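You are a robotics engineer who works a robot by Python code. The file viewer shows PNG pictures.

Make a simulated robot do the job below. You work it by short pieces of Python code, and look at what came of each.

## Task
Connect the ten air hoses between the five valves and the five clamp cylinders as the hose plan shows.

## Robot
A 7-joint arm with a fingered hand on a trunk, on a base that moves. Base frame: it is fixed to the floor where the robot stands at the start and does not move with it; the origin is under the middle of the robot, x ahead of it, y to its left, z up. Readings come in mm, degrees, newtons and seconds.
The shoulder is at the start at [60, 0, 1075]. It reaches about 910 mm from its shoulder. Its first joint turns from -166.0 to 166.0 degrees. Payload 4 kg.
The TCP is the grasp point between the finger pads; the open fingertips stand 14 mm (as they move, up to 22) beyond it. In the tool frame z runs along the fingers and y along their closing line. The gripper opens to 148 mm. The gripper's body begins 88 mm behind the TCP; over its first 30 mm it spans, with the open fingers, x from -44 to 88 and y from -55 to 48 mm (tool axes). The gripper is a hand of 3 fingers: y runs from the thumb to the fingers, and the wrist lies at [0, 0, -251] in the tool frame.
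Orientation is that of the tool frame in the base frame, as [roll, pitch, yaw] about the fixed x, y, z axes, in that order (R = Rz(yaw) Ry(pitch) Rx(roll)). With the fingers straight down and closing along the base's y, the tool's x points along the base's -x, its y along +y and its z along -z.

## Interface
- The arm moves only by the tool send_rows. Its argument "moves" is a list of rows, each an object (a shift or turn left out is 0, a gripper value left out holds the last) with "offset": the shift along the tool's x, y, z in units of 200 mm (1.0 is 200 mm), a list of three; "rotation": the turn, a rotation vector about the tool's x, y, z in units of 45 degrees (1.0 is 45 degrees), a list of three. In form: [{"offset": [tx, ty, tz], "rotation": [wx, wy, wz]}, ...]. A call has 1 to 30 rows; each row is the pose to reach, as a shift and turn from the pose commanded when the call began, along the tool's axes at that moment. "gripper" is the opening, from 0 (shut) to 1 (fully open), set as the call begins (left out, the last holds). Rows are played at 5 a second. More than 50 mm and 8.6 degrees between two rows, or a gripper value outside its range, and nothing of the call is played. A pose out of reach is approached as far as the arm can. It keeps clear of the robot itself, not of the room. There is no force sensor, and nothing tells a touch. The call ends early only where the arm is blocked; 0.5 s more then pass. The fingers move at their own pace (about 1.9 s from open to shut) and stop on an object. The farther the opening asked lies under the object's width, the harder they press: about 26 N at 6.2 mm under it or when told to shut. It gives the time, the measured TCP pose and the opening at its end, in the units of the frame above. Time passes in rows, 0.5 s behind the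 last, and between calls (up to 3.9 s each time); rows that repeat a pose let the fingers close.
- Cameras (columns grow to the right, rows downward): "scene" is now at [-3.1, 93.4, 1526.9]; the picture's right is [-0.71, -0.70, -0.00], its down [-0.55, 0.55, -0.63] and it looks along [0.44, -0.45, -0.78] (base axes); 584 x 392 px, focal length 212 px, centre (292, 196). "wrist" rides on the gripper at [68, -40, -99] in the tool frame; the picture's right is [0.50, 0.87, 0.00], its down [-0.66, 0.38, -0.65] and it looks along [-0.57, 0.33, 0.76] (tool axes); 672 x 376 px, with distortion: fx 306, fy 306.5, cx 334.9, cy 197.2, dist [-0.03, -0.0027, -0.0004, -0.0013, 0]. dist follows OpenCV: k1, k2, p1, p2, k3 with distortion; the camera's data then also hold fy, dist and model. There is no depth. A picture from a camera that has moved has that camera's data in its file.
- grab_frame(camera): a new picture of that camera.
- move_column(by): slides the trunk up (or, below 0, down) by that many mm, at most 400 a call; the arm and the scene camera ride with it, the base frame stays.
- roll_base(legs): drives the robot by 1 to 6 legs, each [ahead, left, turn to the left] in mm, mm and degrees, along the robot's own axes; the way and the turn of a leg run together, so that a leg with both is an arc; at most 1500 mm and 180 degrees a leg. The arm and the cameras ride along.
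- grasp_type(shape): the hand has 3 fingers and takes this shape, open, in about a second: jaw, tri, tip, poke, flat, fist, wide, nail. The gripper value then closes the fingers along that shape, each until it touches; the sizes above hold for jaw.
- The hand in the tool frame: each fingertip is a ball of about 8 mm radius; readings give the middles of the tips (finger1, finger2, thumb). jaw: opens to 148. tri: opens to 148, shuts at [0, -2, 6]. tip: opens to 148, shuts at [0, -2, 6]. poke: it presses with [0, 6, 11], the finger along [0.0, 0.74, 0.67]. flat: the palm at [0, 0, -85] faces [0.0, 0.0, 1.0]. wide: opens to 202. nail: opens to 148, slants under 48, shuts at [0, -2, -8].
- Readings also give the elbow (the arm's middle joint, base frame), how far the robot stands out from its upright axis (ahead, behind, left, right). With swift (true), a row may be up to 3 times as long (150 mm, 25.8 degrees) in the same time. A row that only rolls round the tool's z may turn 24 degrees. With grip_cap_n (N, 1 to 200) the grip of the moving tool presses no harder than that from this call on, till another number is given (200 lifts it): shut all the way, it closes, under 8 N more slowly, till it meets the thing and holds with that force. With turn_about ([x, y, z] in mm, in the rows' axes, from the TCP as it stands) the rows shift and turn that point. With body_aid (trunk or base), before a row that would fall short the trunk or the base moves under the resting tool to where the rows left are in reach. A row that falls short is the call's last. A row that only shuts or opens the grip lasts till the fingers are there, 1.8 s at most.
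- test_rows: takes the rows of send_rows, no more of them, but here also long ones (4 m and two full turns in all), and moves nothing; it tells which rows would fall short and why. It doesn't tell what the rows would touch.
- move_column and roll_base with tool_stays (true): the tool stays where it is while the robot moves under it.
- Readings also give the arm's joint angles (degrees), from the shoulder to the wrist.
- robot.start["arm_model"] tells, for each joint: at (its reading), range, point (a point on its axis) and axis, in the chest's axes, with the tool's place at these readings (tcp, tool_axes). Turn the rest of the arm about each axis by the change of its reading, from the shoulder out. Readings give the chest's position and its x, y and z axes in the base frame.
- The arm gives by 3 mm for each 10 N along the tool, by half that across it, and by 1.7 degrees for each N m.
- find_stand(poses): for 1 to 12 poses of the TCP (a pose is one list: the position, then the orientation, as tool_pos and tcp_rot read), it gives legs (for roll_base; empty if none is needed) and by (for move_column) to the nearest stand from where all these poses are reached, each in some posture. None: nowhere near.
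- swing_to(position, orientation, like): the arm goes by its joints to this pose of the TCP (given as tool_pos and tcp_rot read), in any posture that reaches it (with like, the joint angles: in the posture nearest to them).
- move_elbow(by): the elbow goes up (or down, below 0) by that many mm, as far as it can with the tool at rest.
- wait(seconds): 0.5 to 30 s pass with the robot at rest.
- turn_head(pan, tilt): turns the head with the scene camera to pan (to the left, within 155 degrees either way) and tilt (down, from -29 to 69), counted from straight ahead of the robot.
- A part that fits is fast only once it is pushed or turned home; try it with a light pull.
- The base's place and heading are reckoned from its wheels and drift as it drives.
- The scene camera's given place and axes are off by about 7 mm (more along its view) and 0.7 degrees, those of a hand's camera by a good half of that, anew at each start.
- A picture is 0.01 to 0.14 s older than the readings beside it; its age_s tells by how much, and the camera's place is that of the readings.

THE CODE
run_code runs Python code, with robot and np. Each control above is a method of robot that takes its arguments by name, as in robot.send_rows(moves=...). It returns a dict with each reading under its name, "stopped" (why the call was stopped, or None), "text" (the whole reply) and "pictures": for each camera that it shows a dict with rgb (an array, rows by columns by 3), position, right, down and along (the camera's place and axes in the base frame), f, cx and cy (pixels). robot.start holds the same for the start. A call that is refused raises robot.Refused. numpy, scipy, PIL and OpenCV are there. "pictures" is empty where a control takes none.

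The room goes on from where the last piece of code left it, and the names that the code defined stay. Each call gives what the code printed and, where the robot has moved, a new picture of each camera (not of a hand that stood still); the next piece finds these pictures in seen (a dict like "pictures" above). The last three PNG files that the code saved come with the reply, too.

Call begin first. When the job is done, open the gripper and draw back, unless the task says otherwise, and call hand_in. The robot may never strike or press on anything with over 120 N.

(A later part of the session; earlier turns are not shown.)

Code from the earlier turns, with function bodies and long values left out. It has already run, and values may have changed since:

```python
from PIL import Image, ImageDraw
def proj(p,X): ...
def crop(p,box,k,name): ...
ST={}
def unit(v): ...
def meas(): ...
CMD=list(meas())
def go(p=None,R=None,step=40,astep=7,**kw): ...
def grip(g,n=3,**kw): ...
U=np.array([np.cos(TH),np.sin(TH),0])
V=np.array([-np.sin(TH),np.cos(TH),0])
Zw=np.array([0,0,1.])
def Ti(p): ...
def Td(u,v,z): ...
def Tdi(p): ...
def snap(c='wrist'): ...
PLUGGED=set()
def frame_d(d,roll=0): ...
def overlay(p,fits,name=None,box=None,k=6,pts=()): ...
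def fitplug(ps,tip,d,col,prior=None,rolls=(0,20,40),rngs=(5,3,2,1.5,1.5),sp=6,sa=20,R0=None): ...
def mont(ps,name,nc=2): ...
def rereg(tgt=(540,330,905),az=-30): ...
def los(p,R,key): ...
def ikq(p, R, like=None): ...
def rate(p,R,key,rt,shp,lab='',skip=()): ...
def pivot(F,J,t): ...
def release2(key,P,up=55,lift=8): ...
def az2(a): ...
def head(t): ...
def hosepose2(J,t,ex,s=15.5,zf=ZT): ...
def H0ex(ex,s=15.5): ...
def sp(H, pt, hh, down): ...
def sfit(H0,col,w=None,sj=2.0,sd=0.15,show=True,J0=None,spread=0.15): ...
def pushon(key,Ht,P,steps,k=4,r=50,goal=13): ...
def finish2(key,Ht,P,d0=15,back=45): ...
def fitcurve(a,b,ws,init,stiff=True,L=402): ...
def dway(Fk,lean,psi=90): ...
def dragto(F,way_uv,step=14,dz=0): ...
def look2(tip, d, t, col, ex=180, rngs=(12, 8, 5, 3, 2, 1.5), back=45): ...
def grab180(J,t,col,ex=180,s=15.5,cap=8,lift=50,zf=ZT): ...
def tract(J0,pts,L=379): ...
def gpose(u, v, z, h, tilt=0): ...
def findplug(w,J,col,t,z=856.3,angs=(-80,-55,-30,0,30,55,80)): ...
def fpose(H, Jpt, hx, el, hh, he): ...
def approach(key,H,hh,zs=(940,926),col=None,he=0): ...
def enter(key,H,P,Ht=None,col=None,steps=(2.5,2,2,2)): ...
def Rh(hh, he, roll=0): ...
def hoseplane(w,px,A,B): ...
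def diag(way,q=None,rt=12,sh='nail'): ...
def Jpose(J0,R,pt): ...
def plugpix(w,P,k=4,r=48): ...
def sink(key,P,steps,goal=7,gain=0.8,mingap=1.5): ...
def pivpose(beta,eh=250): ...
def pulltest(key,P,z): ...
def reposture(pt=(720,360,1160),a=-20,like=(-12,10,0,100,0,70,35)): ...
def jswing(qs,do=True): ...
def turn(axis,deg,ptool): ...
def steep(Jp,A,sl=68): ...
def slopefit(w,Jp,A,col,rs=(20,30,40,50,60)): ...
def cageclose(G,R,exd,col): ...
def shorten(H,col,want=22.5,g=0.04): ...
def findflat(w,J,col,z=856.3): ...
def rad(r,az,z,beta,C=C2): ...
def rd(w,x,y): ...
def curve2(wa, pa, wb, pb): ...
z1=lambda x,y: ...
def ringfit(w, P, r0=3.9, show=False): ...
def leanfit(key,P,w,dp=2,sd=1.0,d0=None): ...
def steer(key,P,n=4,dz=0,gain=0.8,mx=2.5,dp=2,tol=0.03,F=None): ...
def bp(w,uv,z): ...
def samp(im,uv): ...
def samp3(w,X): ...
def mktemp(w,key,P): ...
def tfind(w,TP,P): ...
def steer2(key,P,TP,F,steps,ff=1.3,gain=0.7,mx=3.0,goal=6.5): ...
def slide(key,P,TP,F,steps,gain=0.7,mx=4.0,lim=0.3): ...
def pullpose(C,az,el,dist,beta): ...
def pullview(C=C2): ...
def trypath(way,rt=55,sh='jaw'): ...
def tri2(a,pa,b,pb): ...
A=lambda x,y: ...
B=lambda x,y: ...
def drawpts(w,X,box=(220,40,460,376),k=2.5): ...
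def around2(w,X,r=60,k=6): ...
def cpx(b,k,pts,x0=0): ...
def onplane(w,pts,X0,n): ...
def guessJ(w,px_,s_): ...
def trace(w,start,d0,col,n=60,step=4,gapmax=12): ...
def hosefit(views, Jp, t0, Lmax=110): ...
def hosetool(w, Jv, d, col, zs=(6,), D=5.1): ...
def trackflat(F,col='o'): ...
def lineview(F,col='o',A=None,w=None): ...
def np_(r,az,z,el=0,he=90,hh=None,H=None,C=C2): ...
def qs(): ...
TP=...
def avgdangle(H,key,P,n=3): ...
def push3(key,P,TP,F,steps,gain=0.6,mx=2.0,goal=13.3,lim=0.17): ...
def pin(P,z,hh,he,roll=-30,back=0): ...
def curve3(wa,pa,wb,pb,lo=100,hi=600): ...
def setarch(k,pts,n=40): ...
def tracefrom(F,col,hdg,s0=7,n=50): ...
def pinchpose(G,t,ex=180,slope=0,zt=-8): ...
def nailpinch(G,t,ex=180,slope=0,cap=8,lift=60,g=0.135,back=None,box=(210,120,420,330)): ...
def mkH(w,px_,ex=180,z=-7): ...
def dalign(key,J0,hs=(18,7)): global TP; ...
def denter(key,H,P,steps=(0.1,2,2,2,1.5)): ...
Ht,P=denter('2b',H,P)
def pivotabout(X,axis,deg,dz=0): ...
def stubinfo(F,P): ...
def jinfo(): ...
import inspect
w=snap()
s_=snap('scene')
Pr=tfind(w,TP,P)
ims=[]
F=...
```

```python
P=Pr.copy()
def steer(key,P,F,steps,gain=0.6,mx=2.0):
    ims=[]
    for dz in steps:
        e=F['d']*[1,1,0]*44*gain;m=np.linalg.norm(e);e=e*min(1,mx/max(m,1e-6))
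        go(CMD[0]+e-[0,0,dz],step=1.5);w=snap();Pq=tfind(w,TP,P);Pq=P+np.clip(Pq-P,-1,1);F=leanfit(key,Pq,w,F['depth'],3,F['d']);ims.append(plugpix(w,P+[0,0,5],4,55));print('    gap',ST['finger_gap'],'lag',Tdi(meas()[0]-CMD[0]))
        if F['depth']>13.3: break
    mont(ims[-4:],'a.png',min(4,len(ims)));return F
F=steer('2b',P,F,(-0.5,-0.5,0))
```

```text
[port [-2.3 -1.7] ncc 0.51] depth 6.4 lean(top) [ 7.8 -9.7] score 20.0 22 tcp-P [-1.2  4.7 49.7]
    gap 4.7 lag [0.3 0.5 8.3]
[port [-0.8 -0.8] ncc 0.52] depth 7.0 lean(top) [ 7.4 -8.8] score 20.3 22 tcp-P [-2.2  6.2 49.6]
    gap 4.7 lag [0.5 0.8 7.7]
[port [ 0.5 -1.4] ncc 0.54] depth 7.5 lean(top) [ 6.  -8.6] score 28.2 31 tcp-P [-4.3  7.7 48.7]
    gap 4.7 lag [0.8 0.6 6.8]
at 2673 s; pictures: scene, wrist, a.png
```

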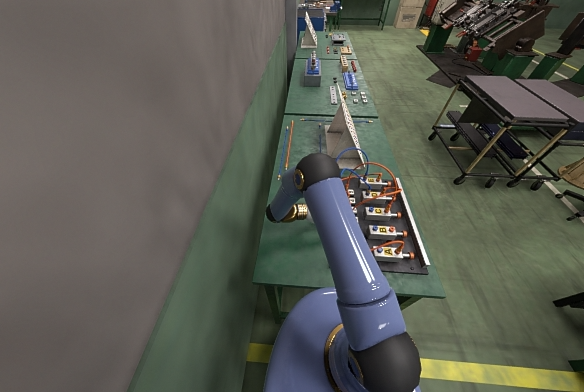

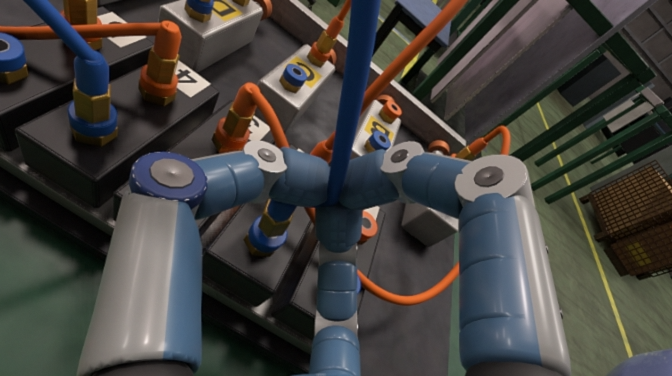

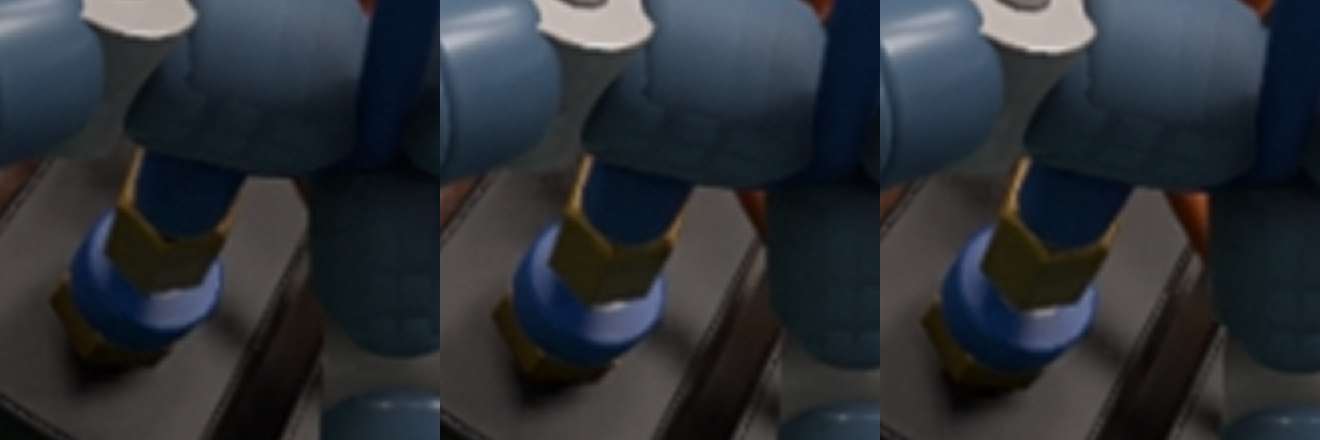

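```python
w=snap();ims=[]
for dp in (4,7,10):
    ims.append(overlay(w,[dict(tip=P-[0,0,dp],R=frame_d(-Zw,10))],k=4,pts=[P]))
ims.append(overlay(w,[F],k=4,pts=[P]))
mont(ims,'a.png',2)
print(Tdi(w['position']-P),[Tdi(np.array(t)-P) for t in (w['tips'].values() if isinstance(w['tips'],dict) else w['tips'])])
```

```text
[ 89.7 -13.5 134.6] [array([-627. , -292.9, -925.7]), array([-639.6, -297.4, -924.6]), array([-629.1, -310. , -924.9])]
at 2673 s; pictures: a.png
```

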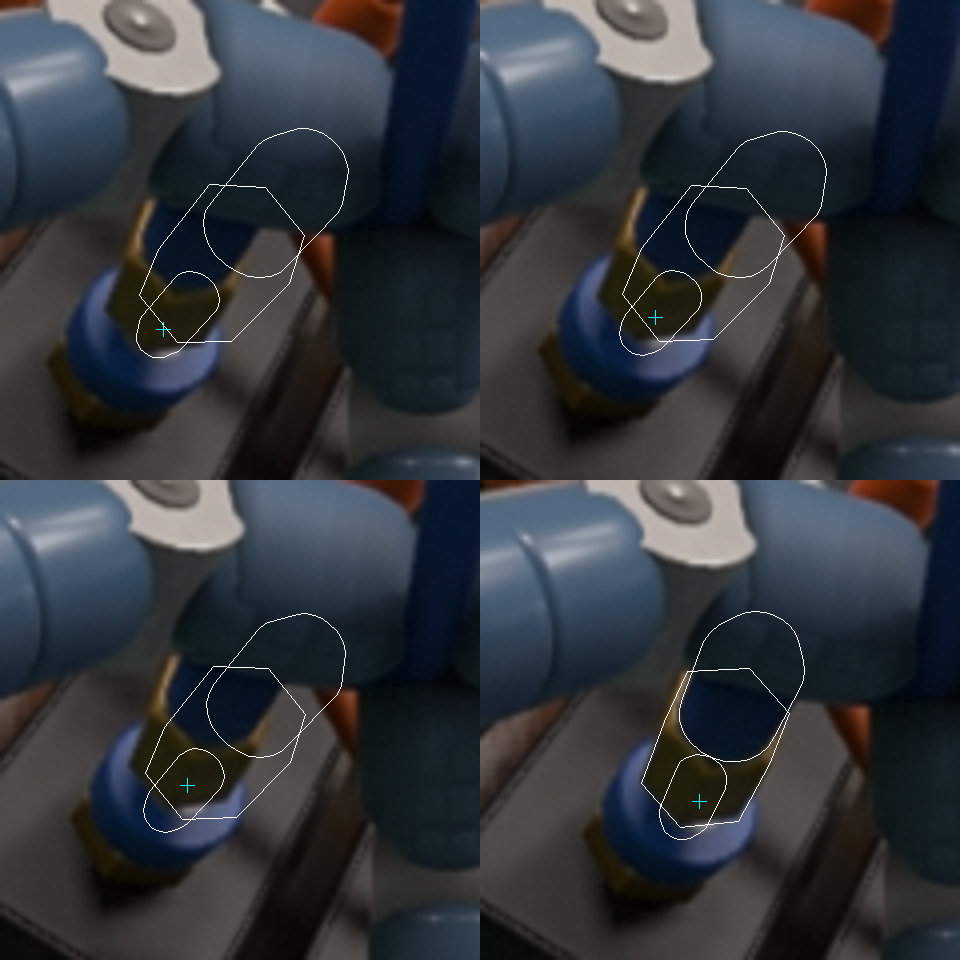

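```python
F=steer('2b',P,F,(0,0,0),mx=2.2)
```

```text
[port [-0.3 -1.6] ncc 0.53] depth 7.9 lean(top) [ 3.3 -5.1] score 23.9 27 tcp-P [-5.9  9.7 49.1]
    gap 4.7 lag [-0.3  0.5  7.2]
[port [-1.4 -1.4] ncc 0.48] depth 7.8 lean(top) [ 0.2 -1. ] score 32.2 36 tcp-P [-7.9 12.1 47.9]
    gap 4.7 lag [-1.3  1.1  6. ]
[port [-1.4 -1.3] ncc 0.49] depth 8.4 lean(top) [-0.5 -1.2] score 32.9 38 tcp-P [-7.9 12.  47.9]
    gap 4.7 lag [-1.2  0.6  6. ]
at 2675 s; pictures: scene, wrist, a.png
```

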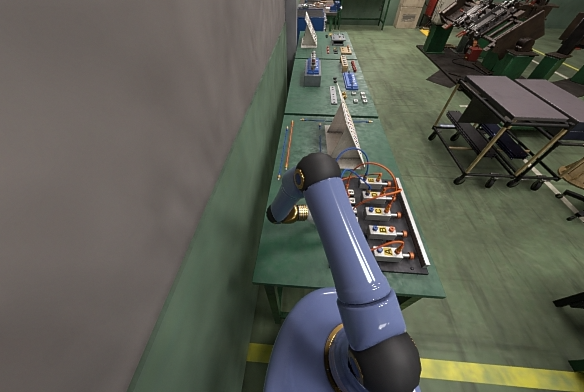

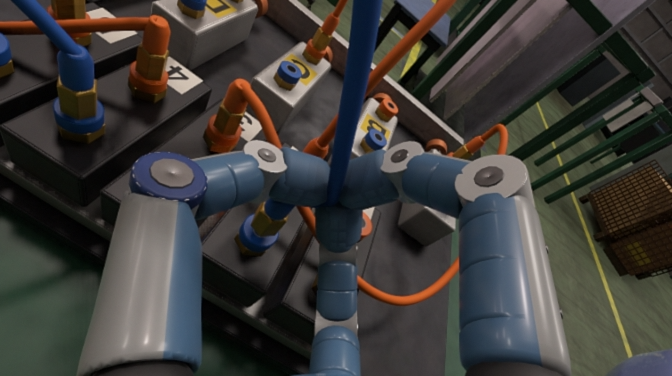

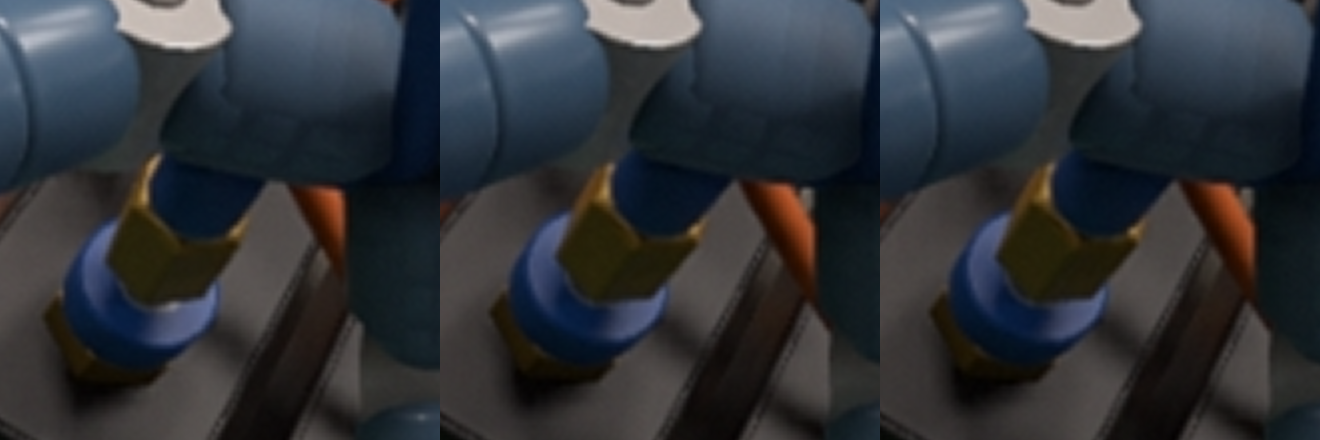

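```python
P=P+Td(-1,-1,0)
F=steer('2b',P,F,(1.5,1.5,1.5),mx=2.0)
```

```text
[port [-0.1 -1.1] ncc 0.46] depth 8.7 lean(top) [0.1 0. ] score 34.6 40 tcp-P [-6.7 14.3 48.1]
    gap 4.7 lag [-0.7  1.4  7.7]
[port [ 1.3 -0.4] ncc 0.46] depth 9.5 lean(top) [-0.2  0.2] score 32.1 37 tcp-P [-8.  12.9 45.6]
    gap 4.7 lag [-0.7  0.7  6.7]
[port [0.2 0.4] ncc 0.46] depth 9.0 lean(top) [ 0.6 -0.5] score 29.8 35 tcp-P [-6.1 12.2 44.1]
    gap 4.7 lag [0.2 0.9 6.7]
at 2677 s; pictures: scene, wrist, a.png
```

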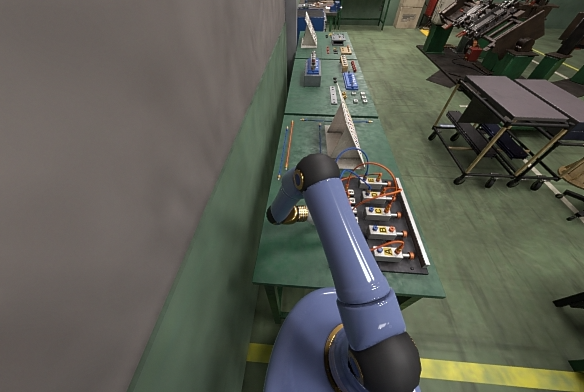

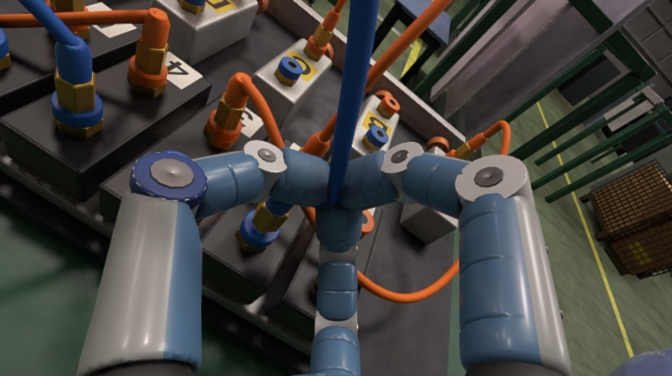

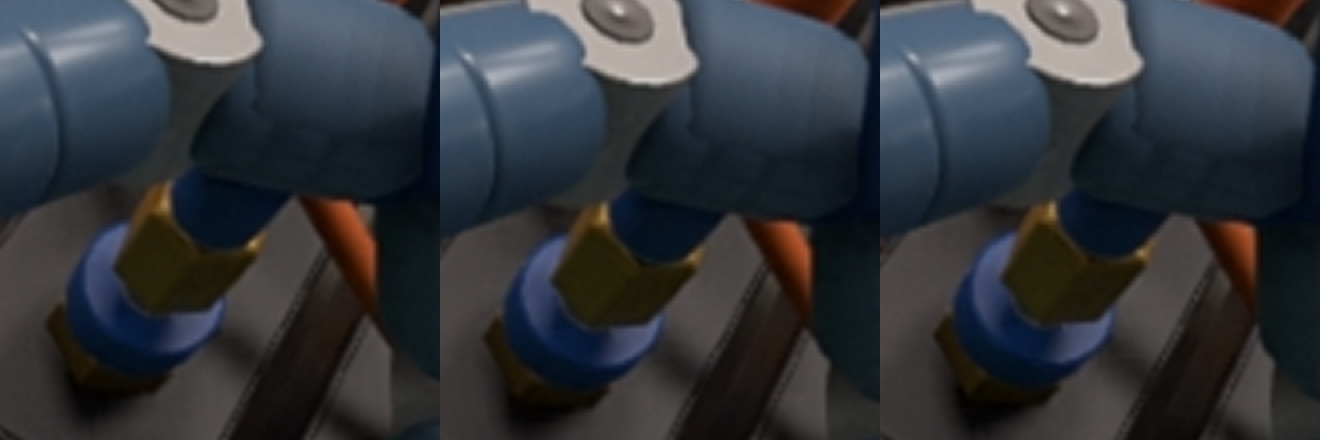

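```python
F=steer('2b',P,F,(1.5,1.5),mx=1.5,gain=0.4)
tp=ST['fingertips'];print(tp);print([Tdi(meas()[0]+meas()[1]@np.array(t)-P) for t in (tp.values() if isinstance(tp,dict) else tp)])
```

```text
[port [-0.1 -0.3] ncc 0.43] depth 8.7 lean(top) [ 0.5 -1.2] score 30.7 35 tcp-P [-7.2 11.9 43.5]
    gap 5.0 lag [-1.1 -0.2  7.6]
[port [-1.1  0.1] ncc 0.38] depth 8.9 lean(top) [ 0.9 -0.7] score 26.1 29 tcp-P [-4.9 12.8 41.9]
    gap 4.8 lag [0.4 0.7 7.5]
[[6.5, 6.3, -9.7], [-5.8, 6.0, -8.9], [0.1, -9.4, -9.2]]
[array([ 0.5, 20.8, 50.3]), array([ 2. , 21.3, 38.1]), array([ 5. ,  6. , 43.5])]
at 2678 s; pictures: scene, wrist, a.png
```

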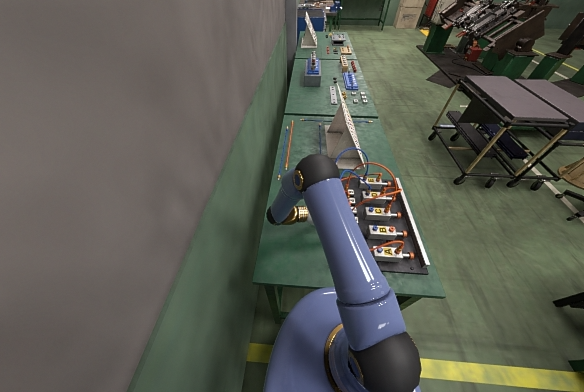

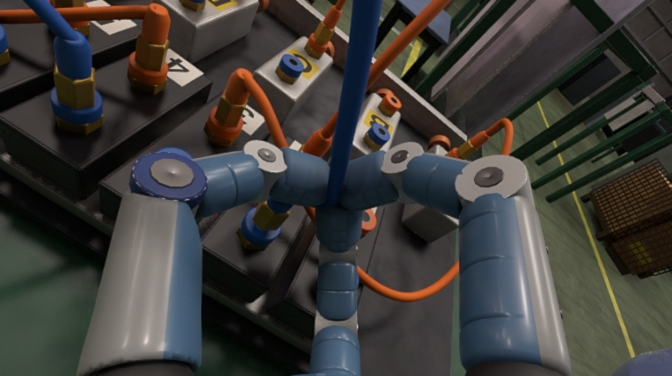

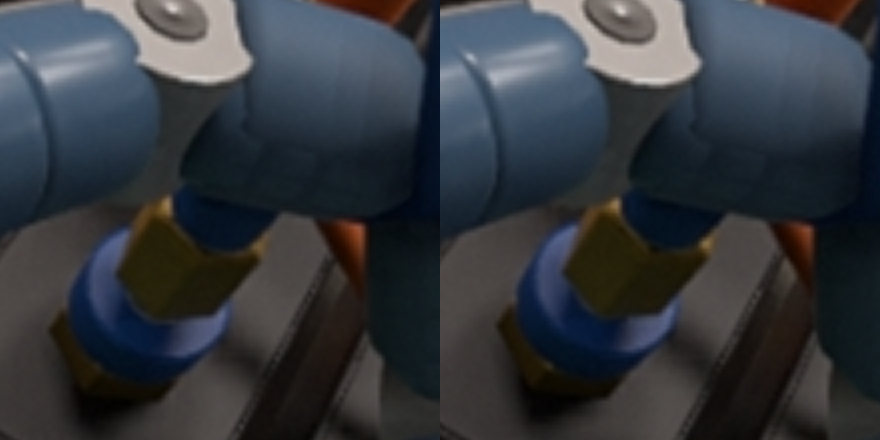

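```python
F=steer('2b',P,F,(2,2),mx=0.5,gain=0.2)
print([Tdi(meas()[0]+meas()[1]@np.array(t)-P) for t in ST['fingertips']])
```

```text
[port [-0.3 -0.2] ncc 0.33] depth 9.6 lean(top) [ 0.4 -1.2] score 26.1 30 tcp-P [-4.9 13.1 42. ]
    gap 4.7 lag [1.2 0.5 9.6]
[port [0.1 0.3] ncc 0.31] depth 10.8 lean(top) [-0.6 -1.4] score 23.9 29 tcp-P [-6.  13.4 39.8]
    gap 4.7 lag [0.6 1.2 9.4]
[array([ 0.6, 21.6, 48.2]), array([ 3.5, 21.6, 36.2]), array([ 5.1,  6.7, 41.4])]
at 2680 s; pictures: scene, wrist, a.png
```

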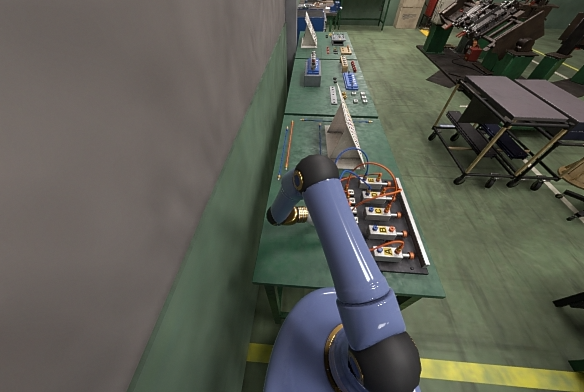

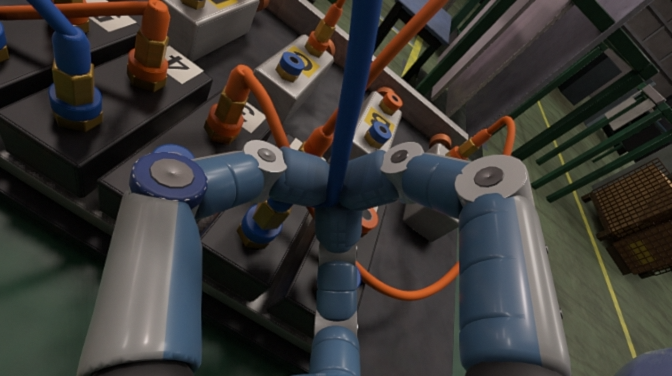

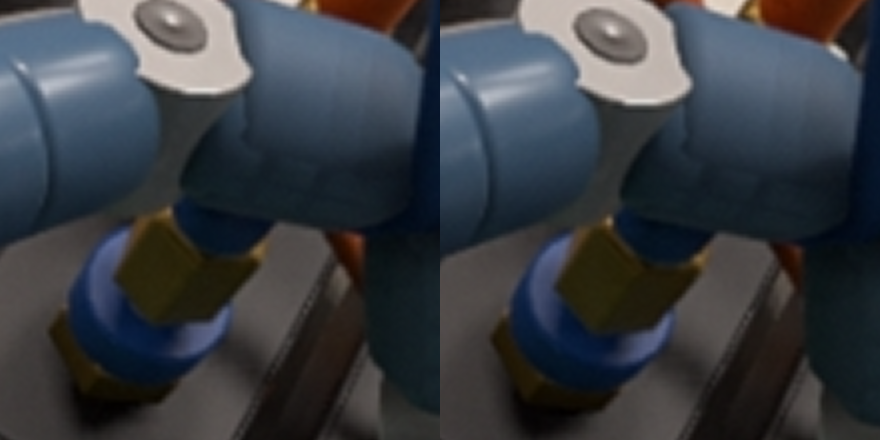

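```python
F=steer('2b',P,F,(2,2),mx=0.3,gain=0.2)
print([Tdi(meas()[0]+meas()[1]@np.array(t)-P) for t in ST['fingertips']])
```

```text
[port [ 1.3 -0.1] ncc 0.21] depth 13.6 lean(top) [0.9 0.2] score 24.6 27 tcp-P [-8.5 14.5 35.7]
    gap 4.6 lag [-1.   1.6  7.3]
[array([-0.9, 22.2, 44.1]), array([ 2. , 22.3, 32.1]), array([ 3.5,  7.3, 36.9])]
at 2680 s; pictures: scene, wrist, a.png
```

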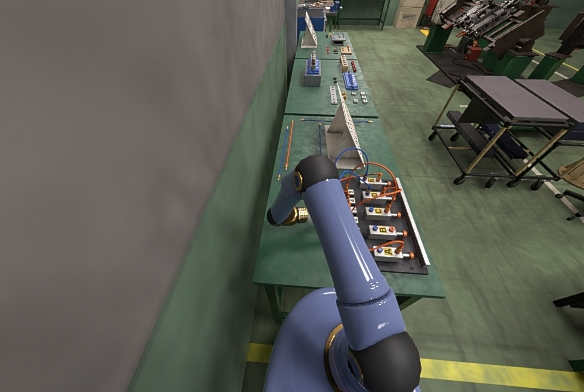

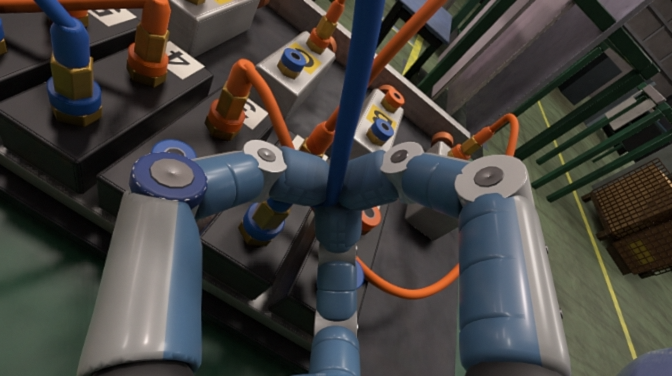

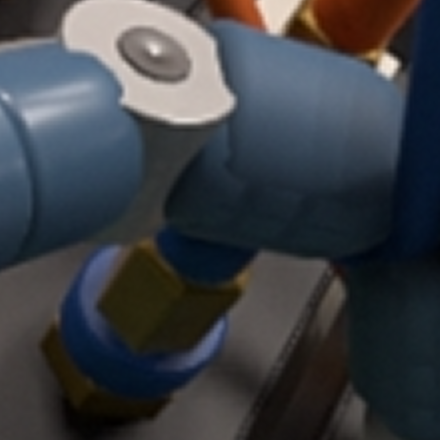

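```python
ims=[]
for i in range(2):
    go(CMD[0]-[0,0,2],step=1.5);w=snap();F=leanfit('2b',P,w,13.5,3,-Zw);print('lag',Tdi(meas()[0]-CMD[0]));ims.append(plugpix(w,P+[0,0,5],4,55))
mont(ims,'a.png',2)
```

```text
depth 14.3 lean(top) [-0.9 -1.8] score 21.4 26 tcp-P [-5.9 13.7 35. ]
lag [0.6 1.  8.6]
depth 16.6 lean(top) [ 0.  -1.2] score 23.2 28 tcp-P [-6.2 14.1 34.6]
lag [ 0.3  1.3 10.2]
at 2681 s; pictures: scene, wrist, a.png
```

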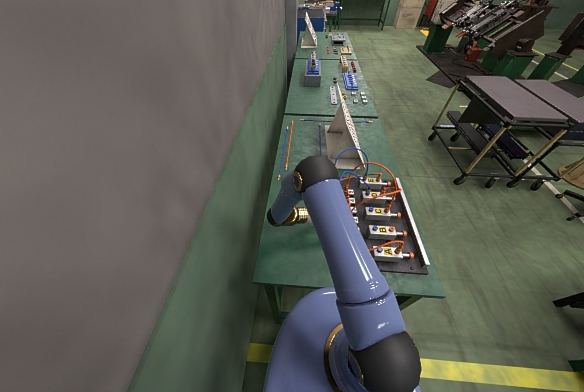

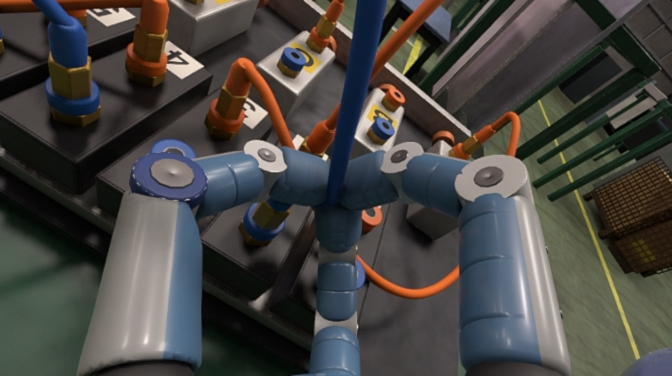

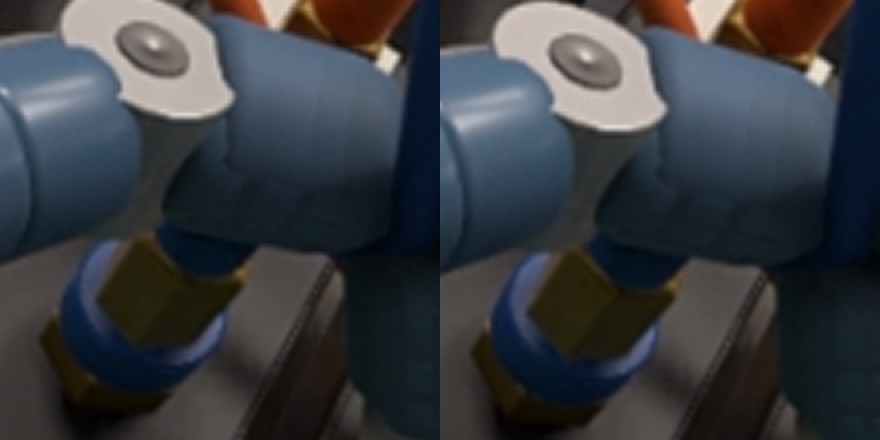

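```python
go(CMD[0]+[0,0,6],step=2);print(grip(0,n=1,grip_cap_n=7))
ims=[]
for d in ((-0.5,-4,4.5),(-0.7,-5,3),(-0.8,-4,1.3),(0,0,3),(0,0,3)):
    go(CMD[0]+Td(*d),step=2);w=snap();F=leanfit('2b',P,w,13.5,3,-Zw);print('lag',Tdi(meas()[0]-CMD[0]),ST['finger_gap']);ims.append(plugpix(w,P+[0,0,5],4,55))
mont(ims,'a.png',3)
```

```text
(5.0, [[7.9, 5.7, -9.4], [-6.8, 6.1, -9.1], [-0.2, -10.0, -8.8]])
depth 13.6 lean(top) [-0.9 -2.8] score 31.6 33 tcp-P [-7.  11.6 39.9]
lag [-0.1  2.9  5. ] 4.4
depth 14.4 lean(top) [-0.9 -2.2] score 34.7 41 tcp-P [-7.4  5.4 44.2]
lag [0.2 1.6 6.3] 4.4
depth 15.9 lean(top) [ 0.2 -2.8] score 28.4 34 tcp-P [-9.6  3.  46.8]
lag [-1.1  3.3  7.6] 4.4
depth 14.4 lean(top) [-1.  -2.8] score 33.7 40 tcp-P [-9.2  2.4 48. ]
lag [-0.7  2.7  5.8] 4.3
depth 13.6 lean(top) [ 0.6 -2.4] score 28.3 34 tcp-P [-9.  -0.  49.8]
lag [-0.5  0.2  4.6] 4.3
at 2688 s; pictures: scene, wrist, a.png
```

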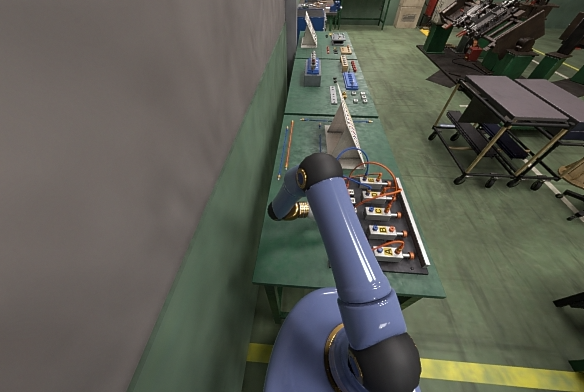

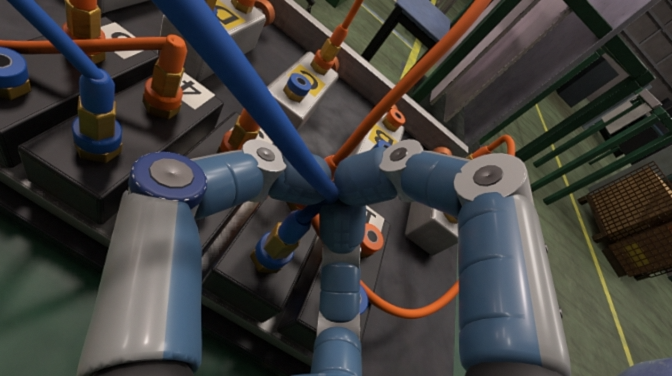

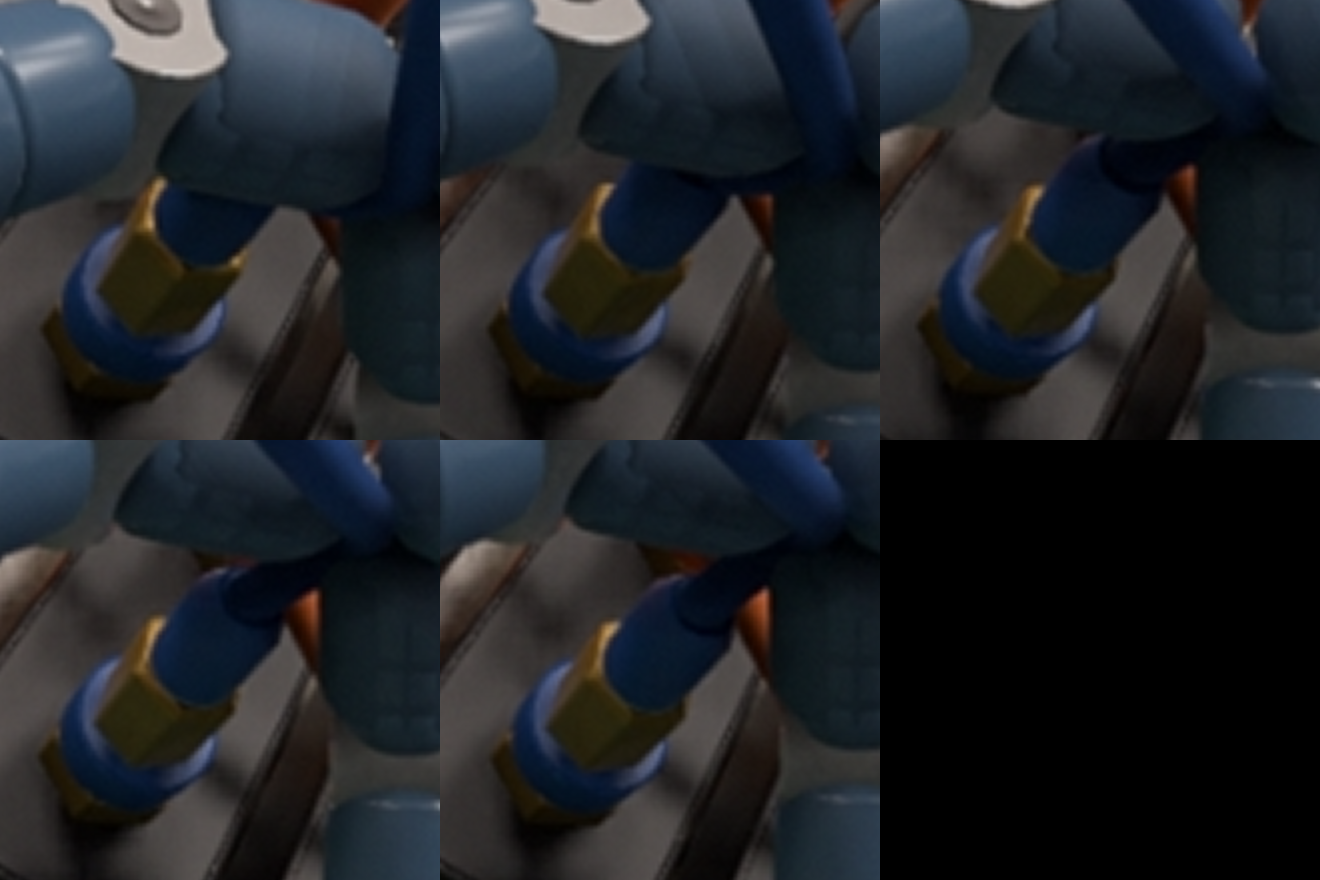

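```python
ims=[]
for d in ((0,-1.5,2.5),(0,0,2.5),(0,0,2.5)):
    go(CMD[0]+Td(*d),step=2);w=snap();F=leanfit('2b',P,w,13.5,3,-Zw);print('lag',Tdi(meas()[0]-CMD[0]),ST['finger_gap']);ims.append(plugpix(w,P+[0,0,5],4,55))
mont(ims,'a.png',3)
crop(snap('scene'),(250,120,430,280),6,'c.png')
```

```text
depth 16.4 lean(top) [ 0.5 -2.2] score 31.7 40 tcp-P [-8.6 -1.6 51. ]
lag [-0.2  0.1  3.3] 3.9
depth 14.4 lean(top) [ 0.9 -1.9] score 31.2 39 tcp-P [-9.1 -0.9 51.9]
lag [-0.6  0.8  1.7] 3.8
depth 14.9 lean(top) [-0.  -2.1] score 29.9 37 tcp-P [-9.9 -2.  56.7]
lag [-1.4 -0.3  4. ] 3.9
at 2690 s; pictures: scene, wrist, a.png, c.png
```

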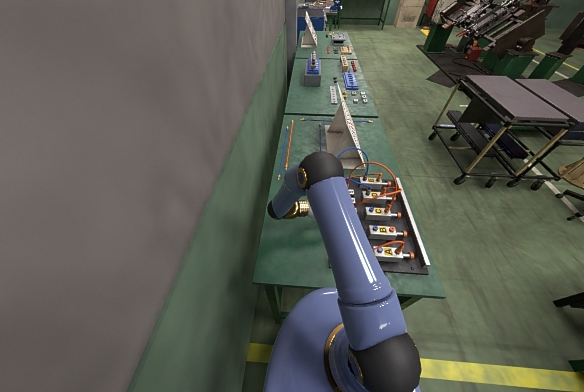

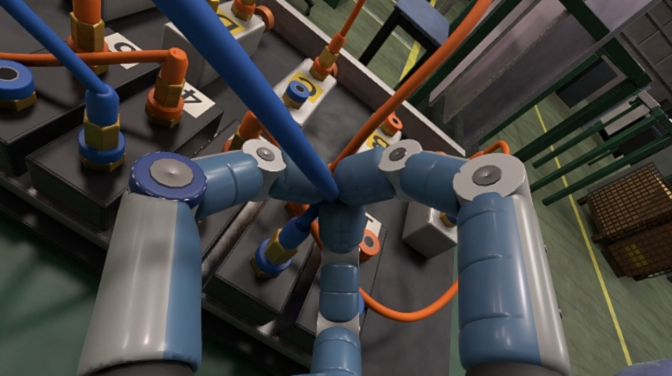

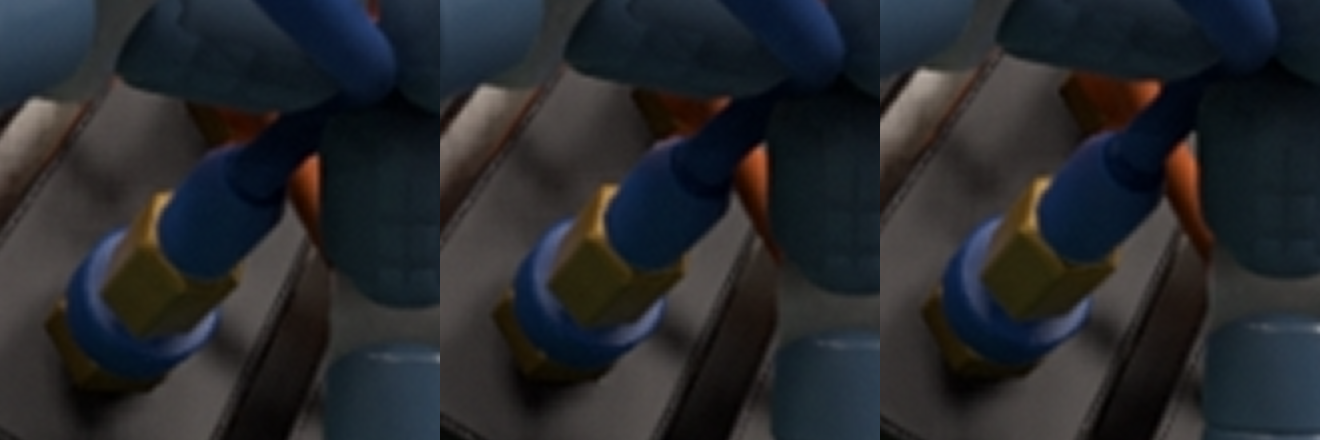

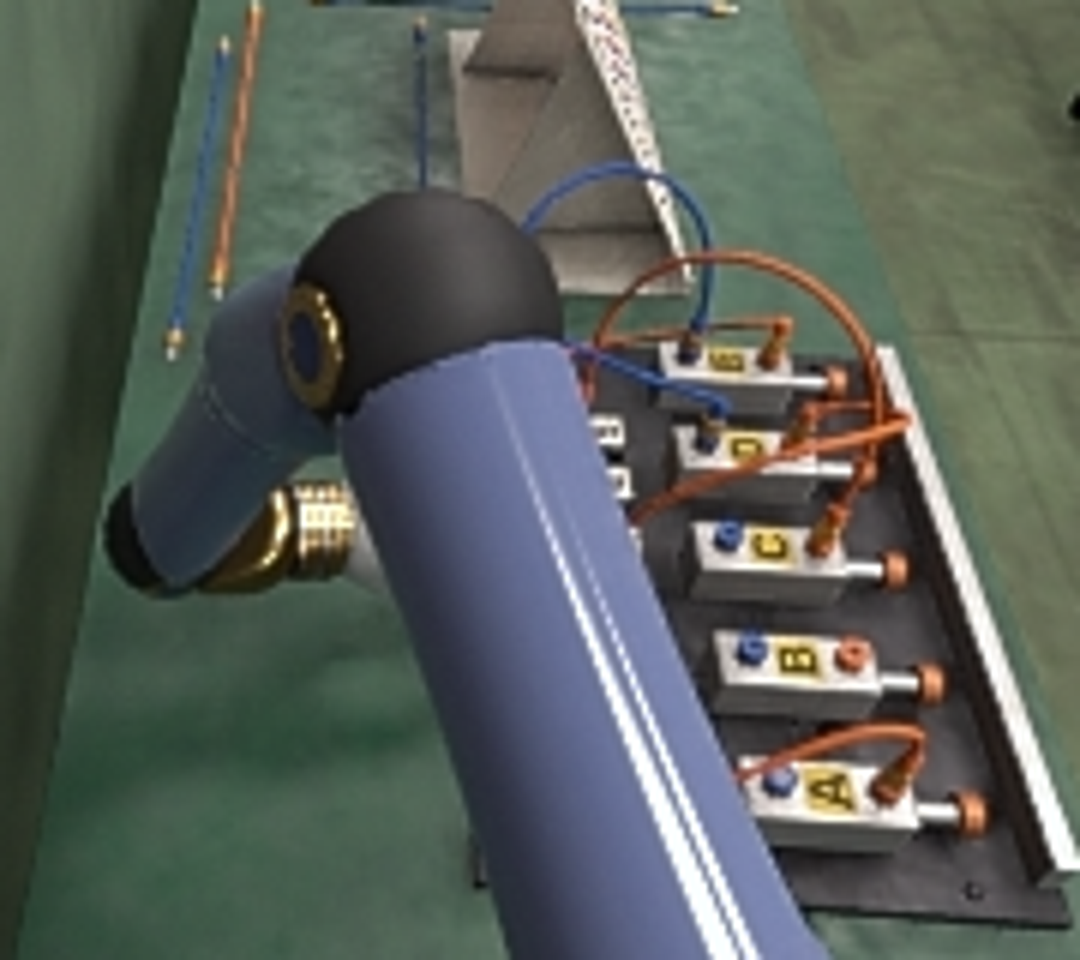

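```python
PLUGGED.add('2b')
w0=snap();print(grip(0.12,n=3));w1=snap();print(grip(0.22,n=3));w2=snap()
mont([w0,w1,w2],'a.png',2)
crop(snap('scene'),(250,120,430,280),6,'c.png')
```

```text
(18.3, [[14.7, 7.9, -8.1], [-16.0, 8.4, -7.1], [0.2, -16.6, -8.3]])
(32.7, [[20.7, 12.5, -8.1], [-21.0, 12.8, -7.6], [-0.6, -24.0, -7.3]])
at 2693 s; pictures: scene, wrist, a.png, c.png
```

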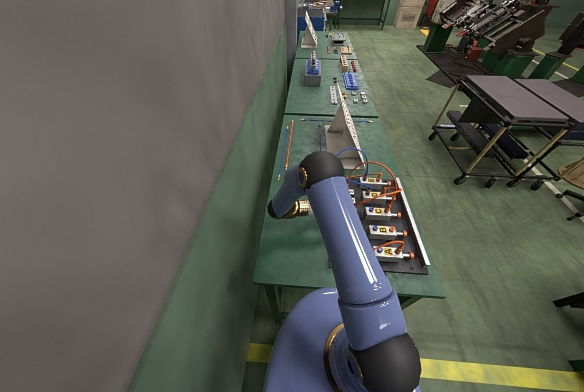

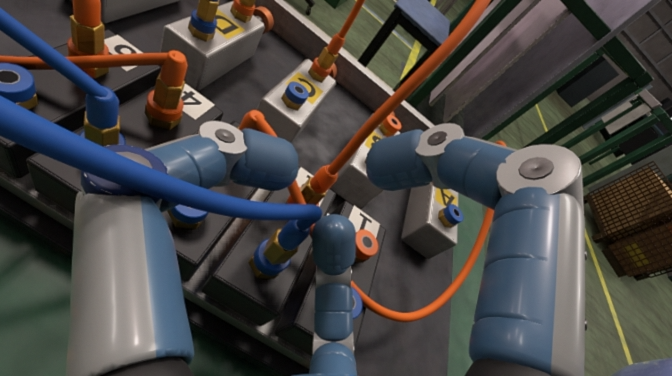

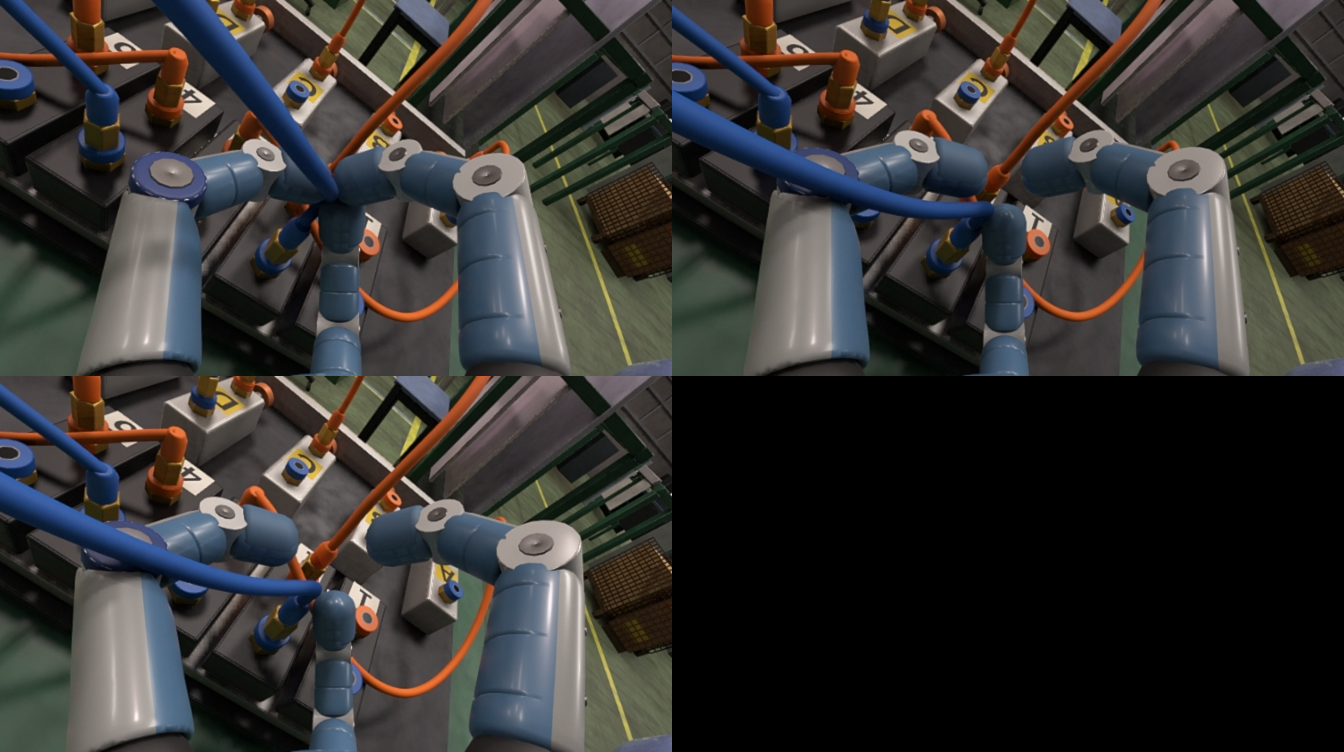

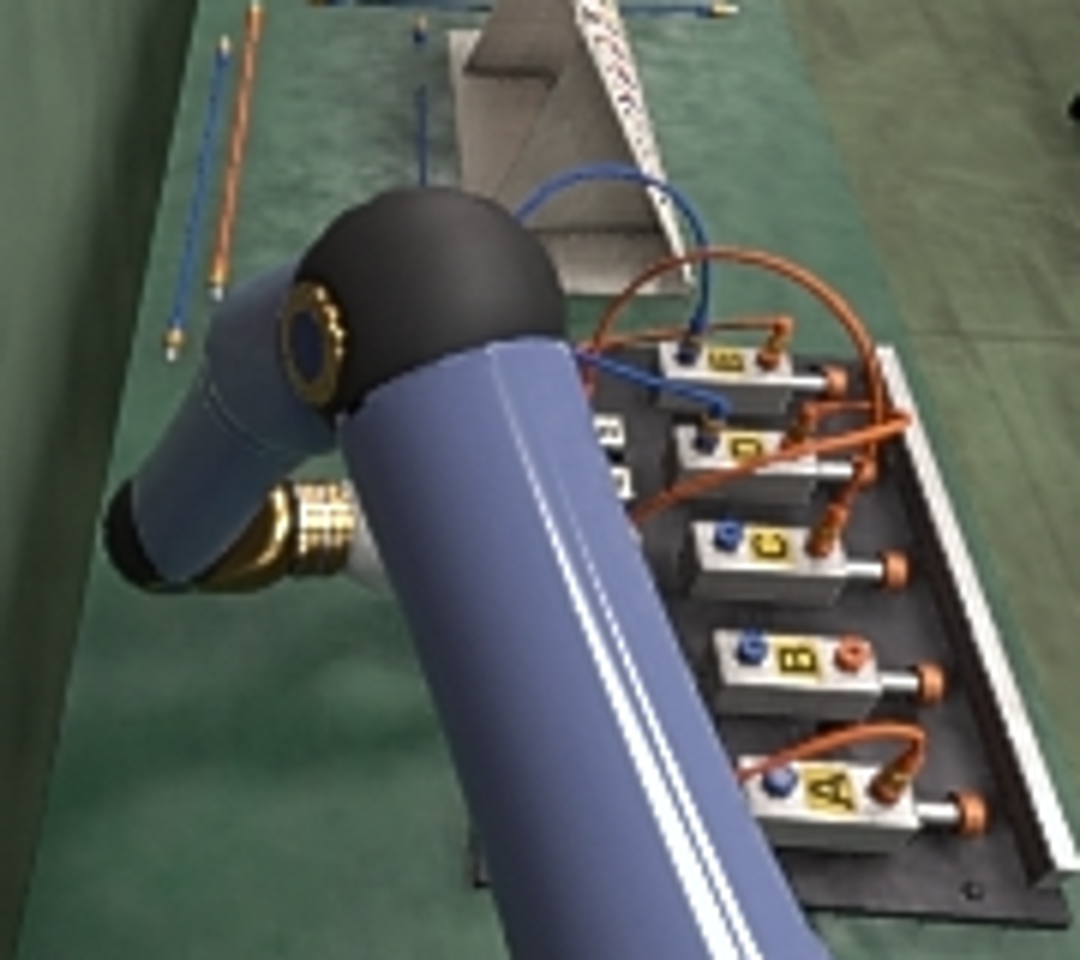

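```python
ims=[]
R=CMD[1]
go(CMD[0]+[0,0,-12],step=4);ims.append(snap())
for i in range(3):
    go(CMD[0]-10*unit(R[:,2]*[1,1,0]),step=4);ims.append(snap());print(Tdi(meas()[0]-CMD[0]),Ti(meas()[0]))
mont(ims,'a.png',2)
```

```text
[ 0.5 -0.4  5.1] [620.8 295.2 960.6]
[-0.3  1.8  4.8] [629.7 299.7 960.3]
[ 0.2 -0.3  4.3] [640.  300.  959.8]
at 2697 s; pictures: scene, wrist, a.png
```

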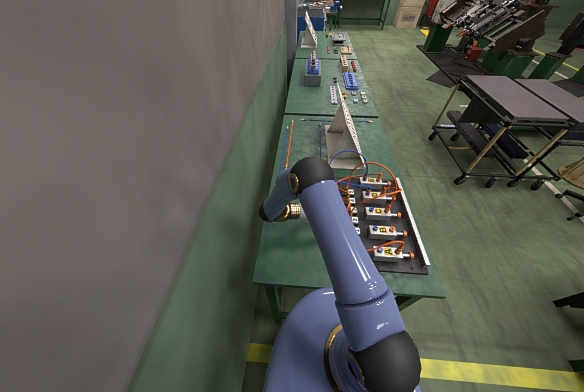

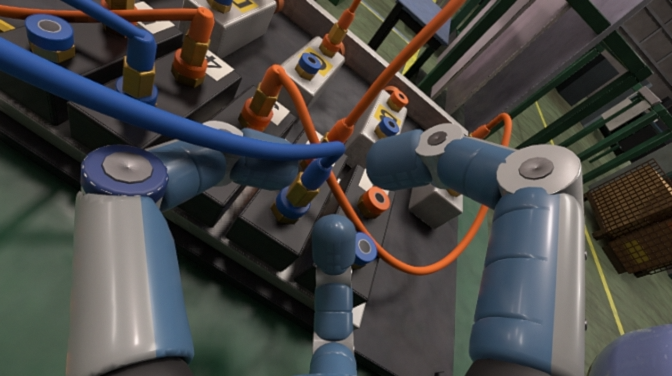

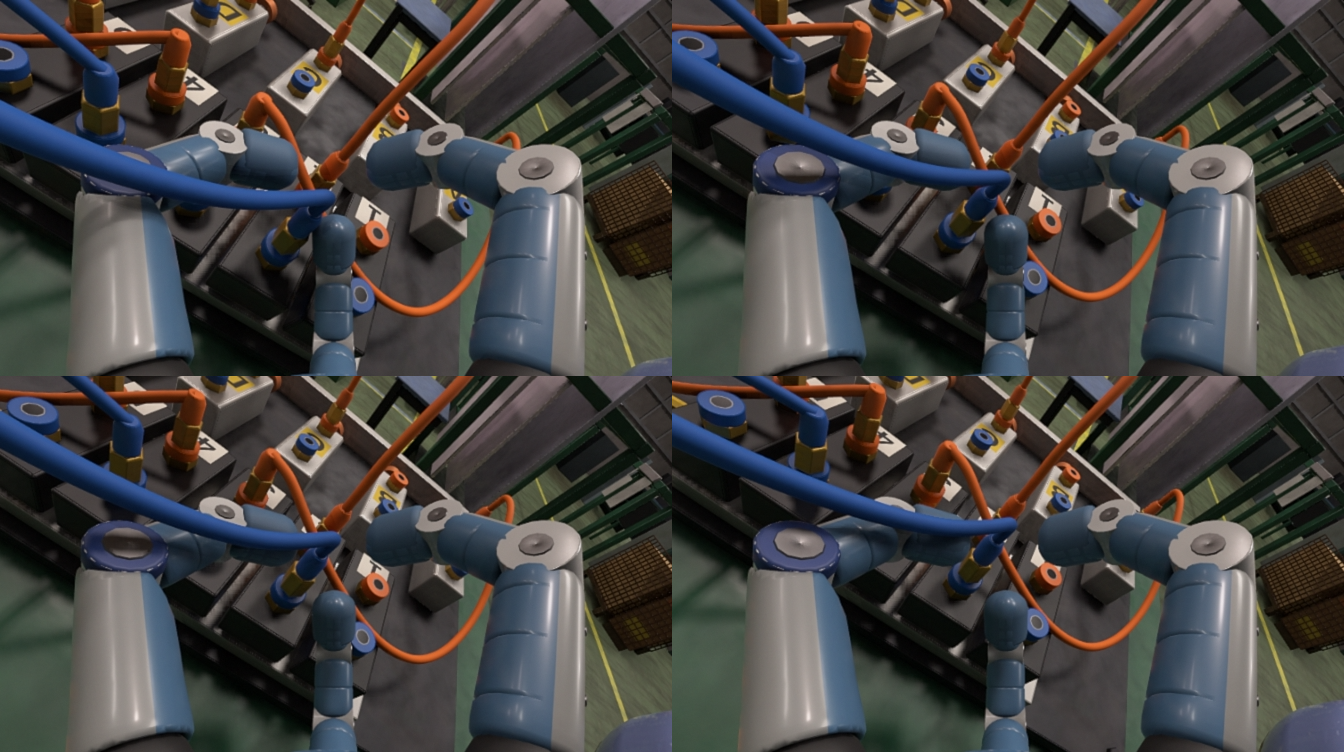

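```python
ims=[]
for i in range(4):
    go(CMD[0]+Td(13,9,0),step=5);ims.append(snap());print(Tdi(meas()[0]-CMD[0]),Ti(meas()[0]))
mont(ims,'a.png',2);VS=ims[:]
print(diag() if 'diag' in globals() else '')
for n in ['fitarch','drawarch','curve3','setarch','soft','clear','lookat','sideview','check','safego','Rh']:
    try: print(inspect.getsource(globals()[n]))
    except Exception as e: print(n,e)
```

```text
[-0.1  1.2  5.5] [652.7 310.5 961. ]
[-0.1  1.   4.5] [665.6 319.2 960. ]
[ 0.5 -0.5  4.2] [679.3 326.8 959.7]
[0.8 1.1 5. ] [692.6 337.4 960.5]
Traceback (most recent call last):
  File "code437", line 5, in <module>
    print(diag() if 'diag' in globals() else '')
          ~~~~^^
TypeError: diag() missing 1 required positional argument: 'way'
at 2702 s; pictures: scene, wrist, a.png
```

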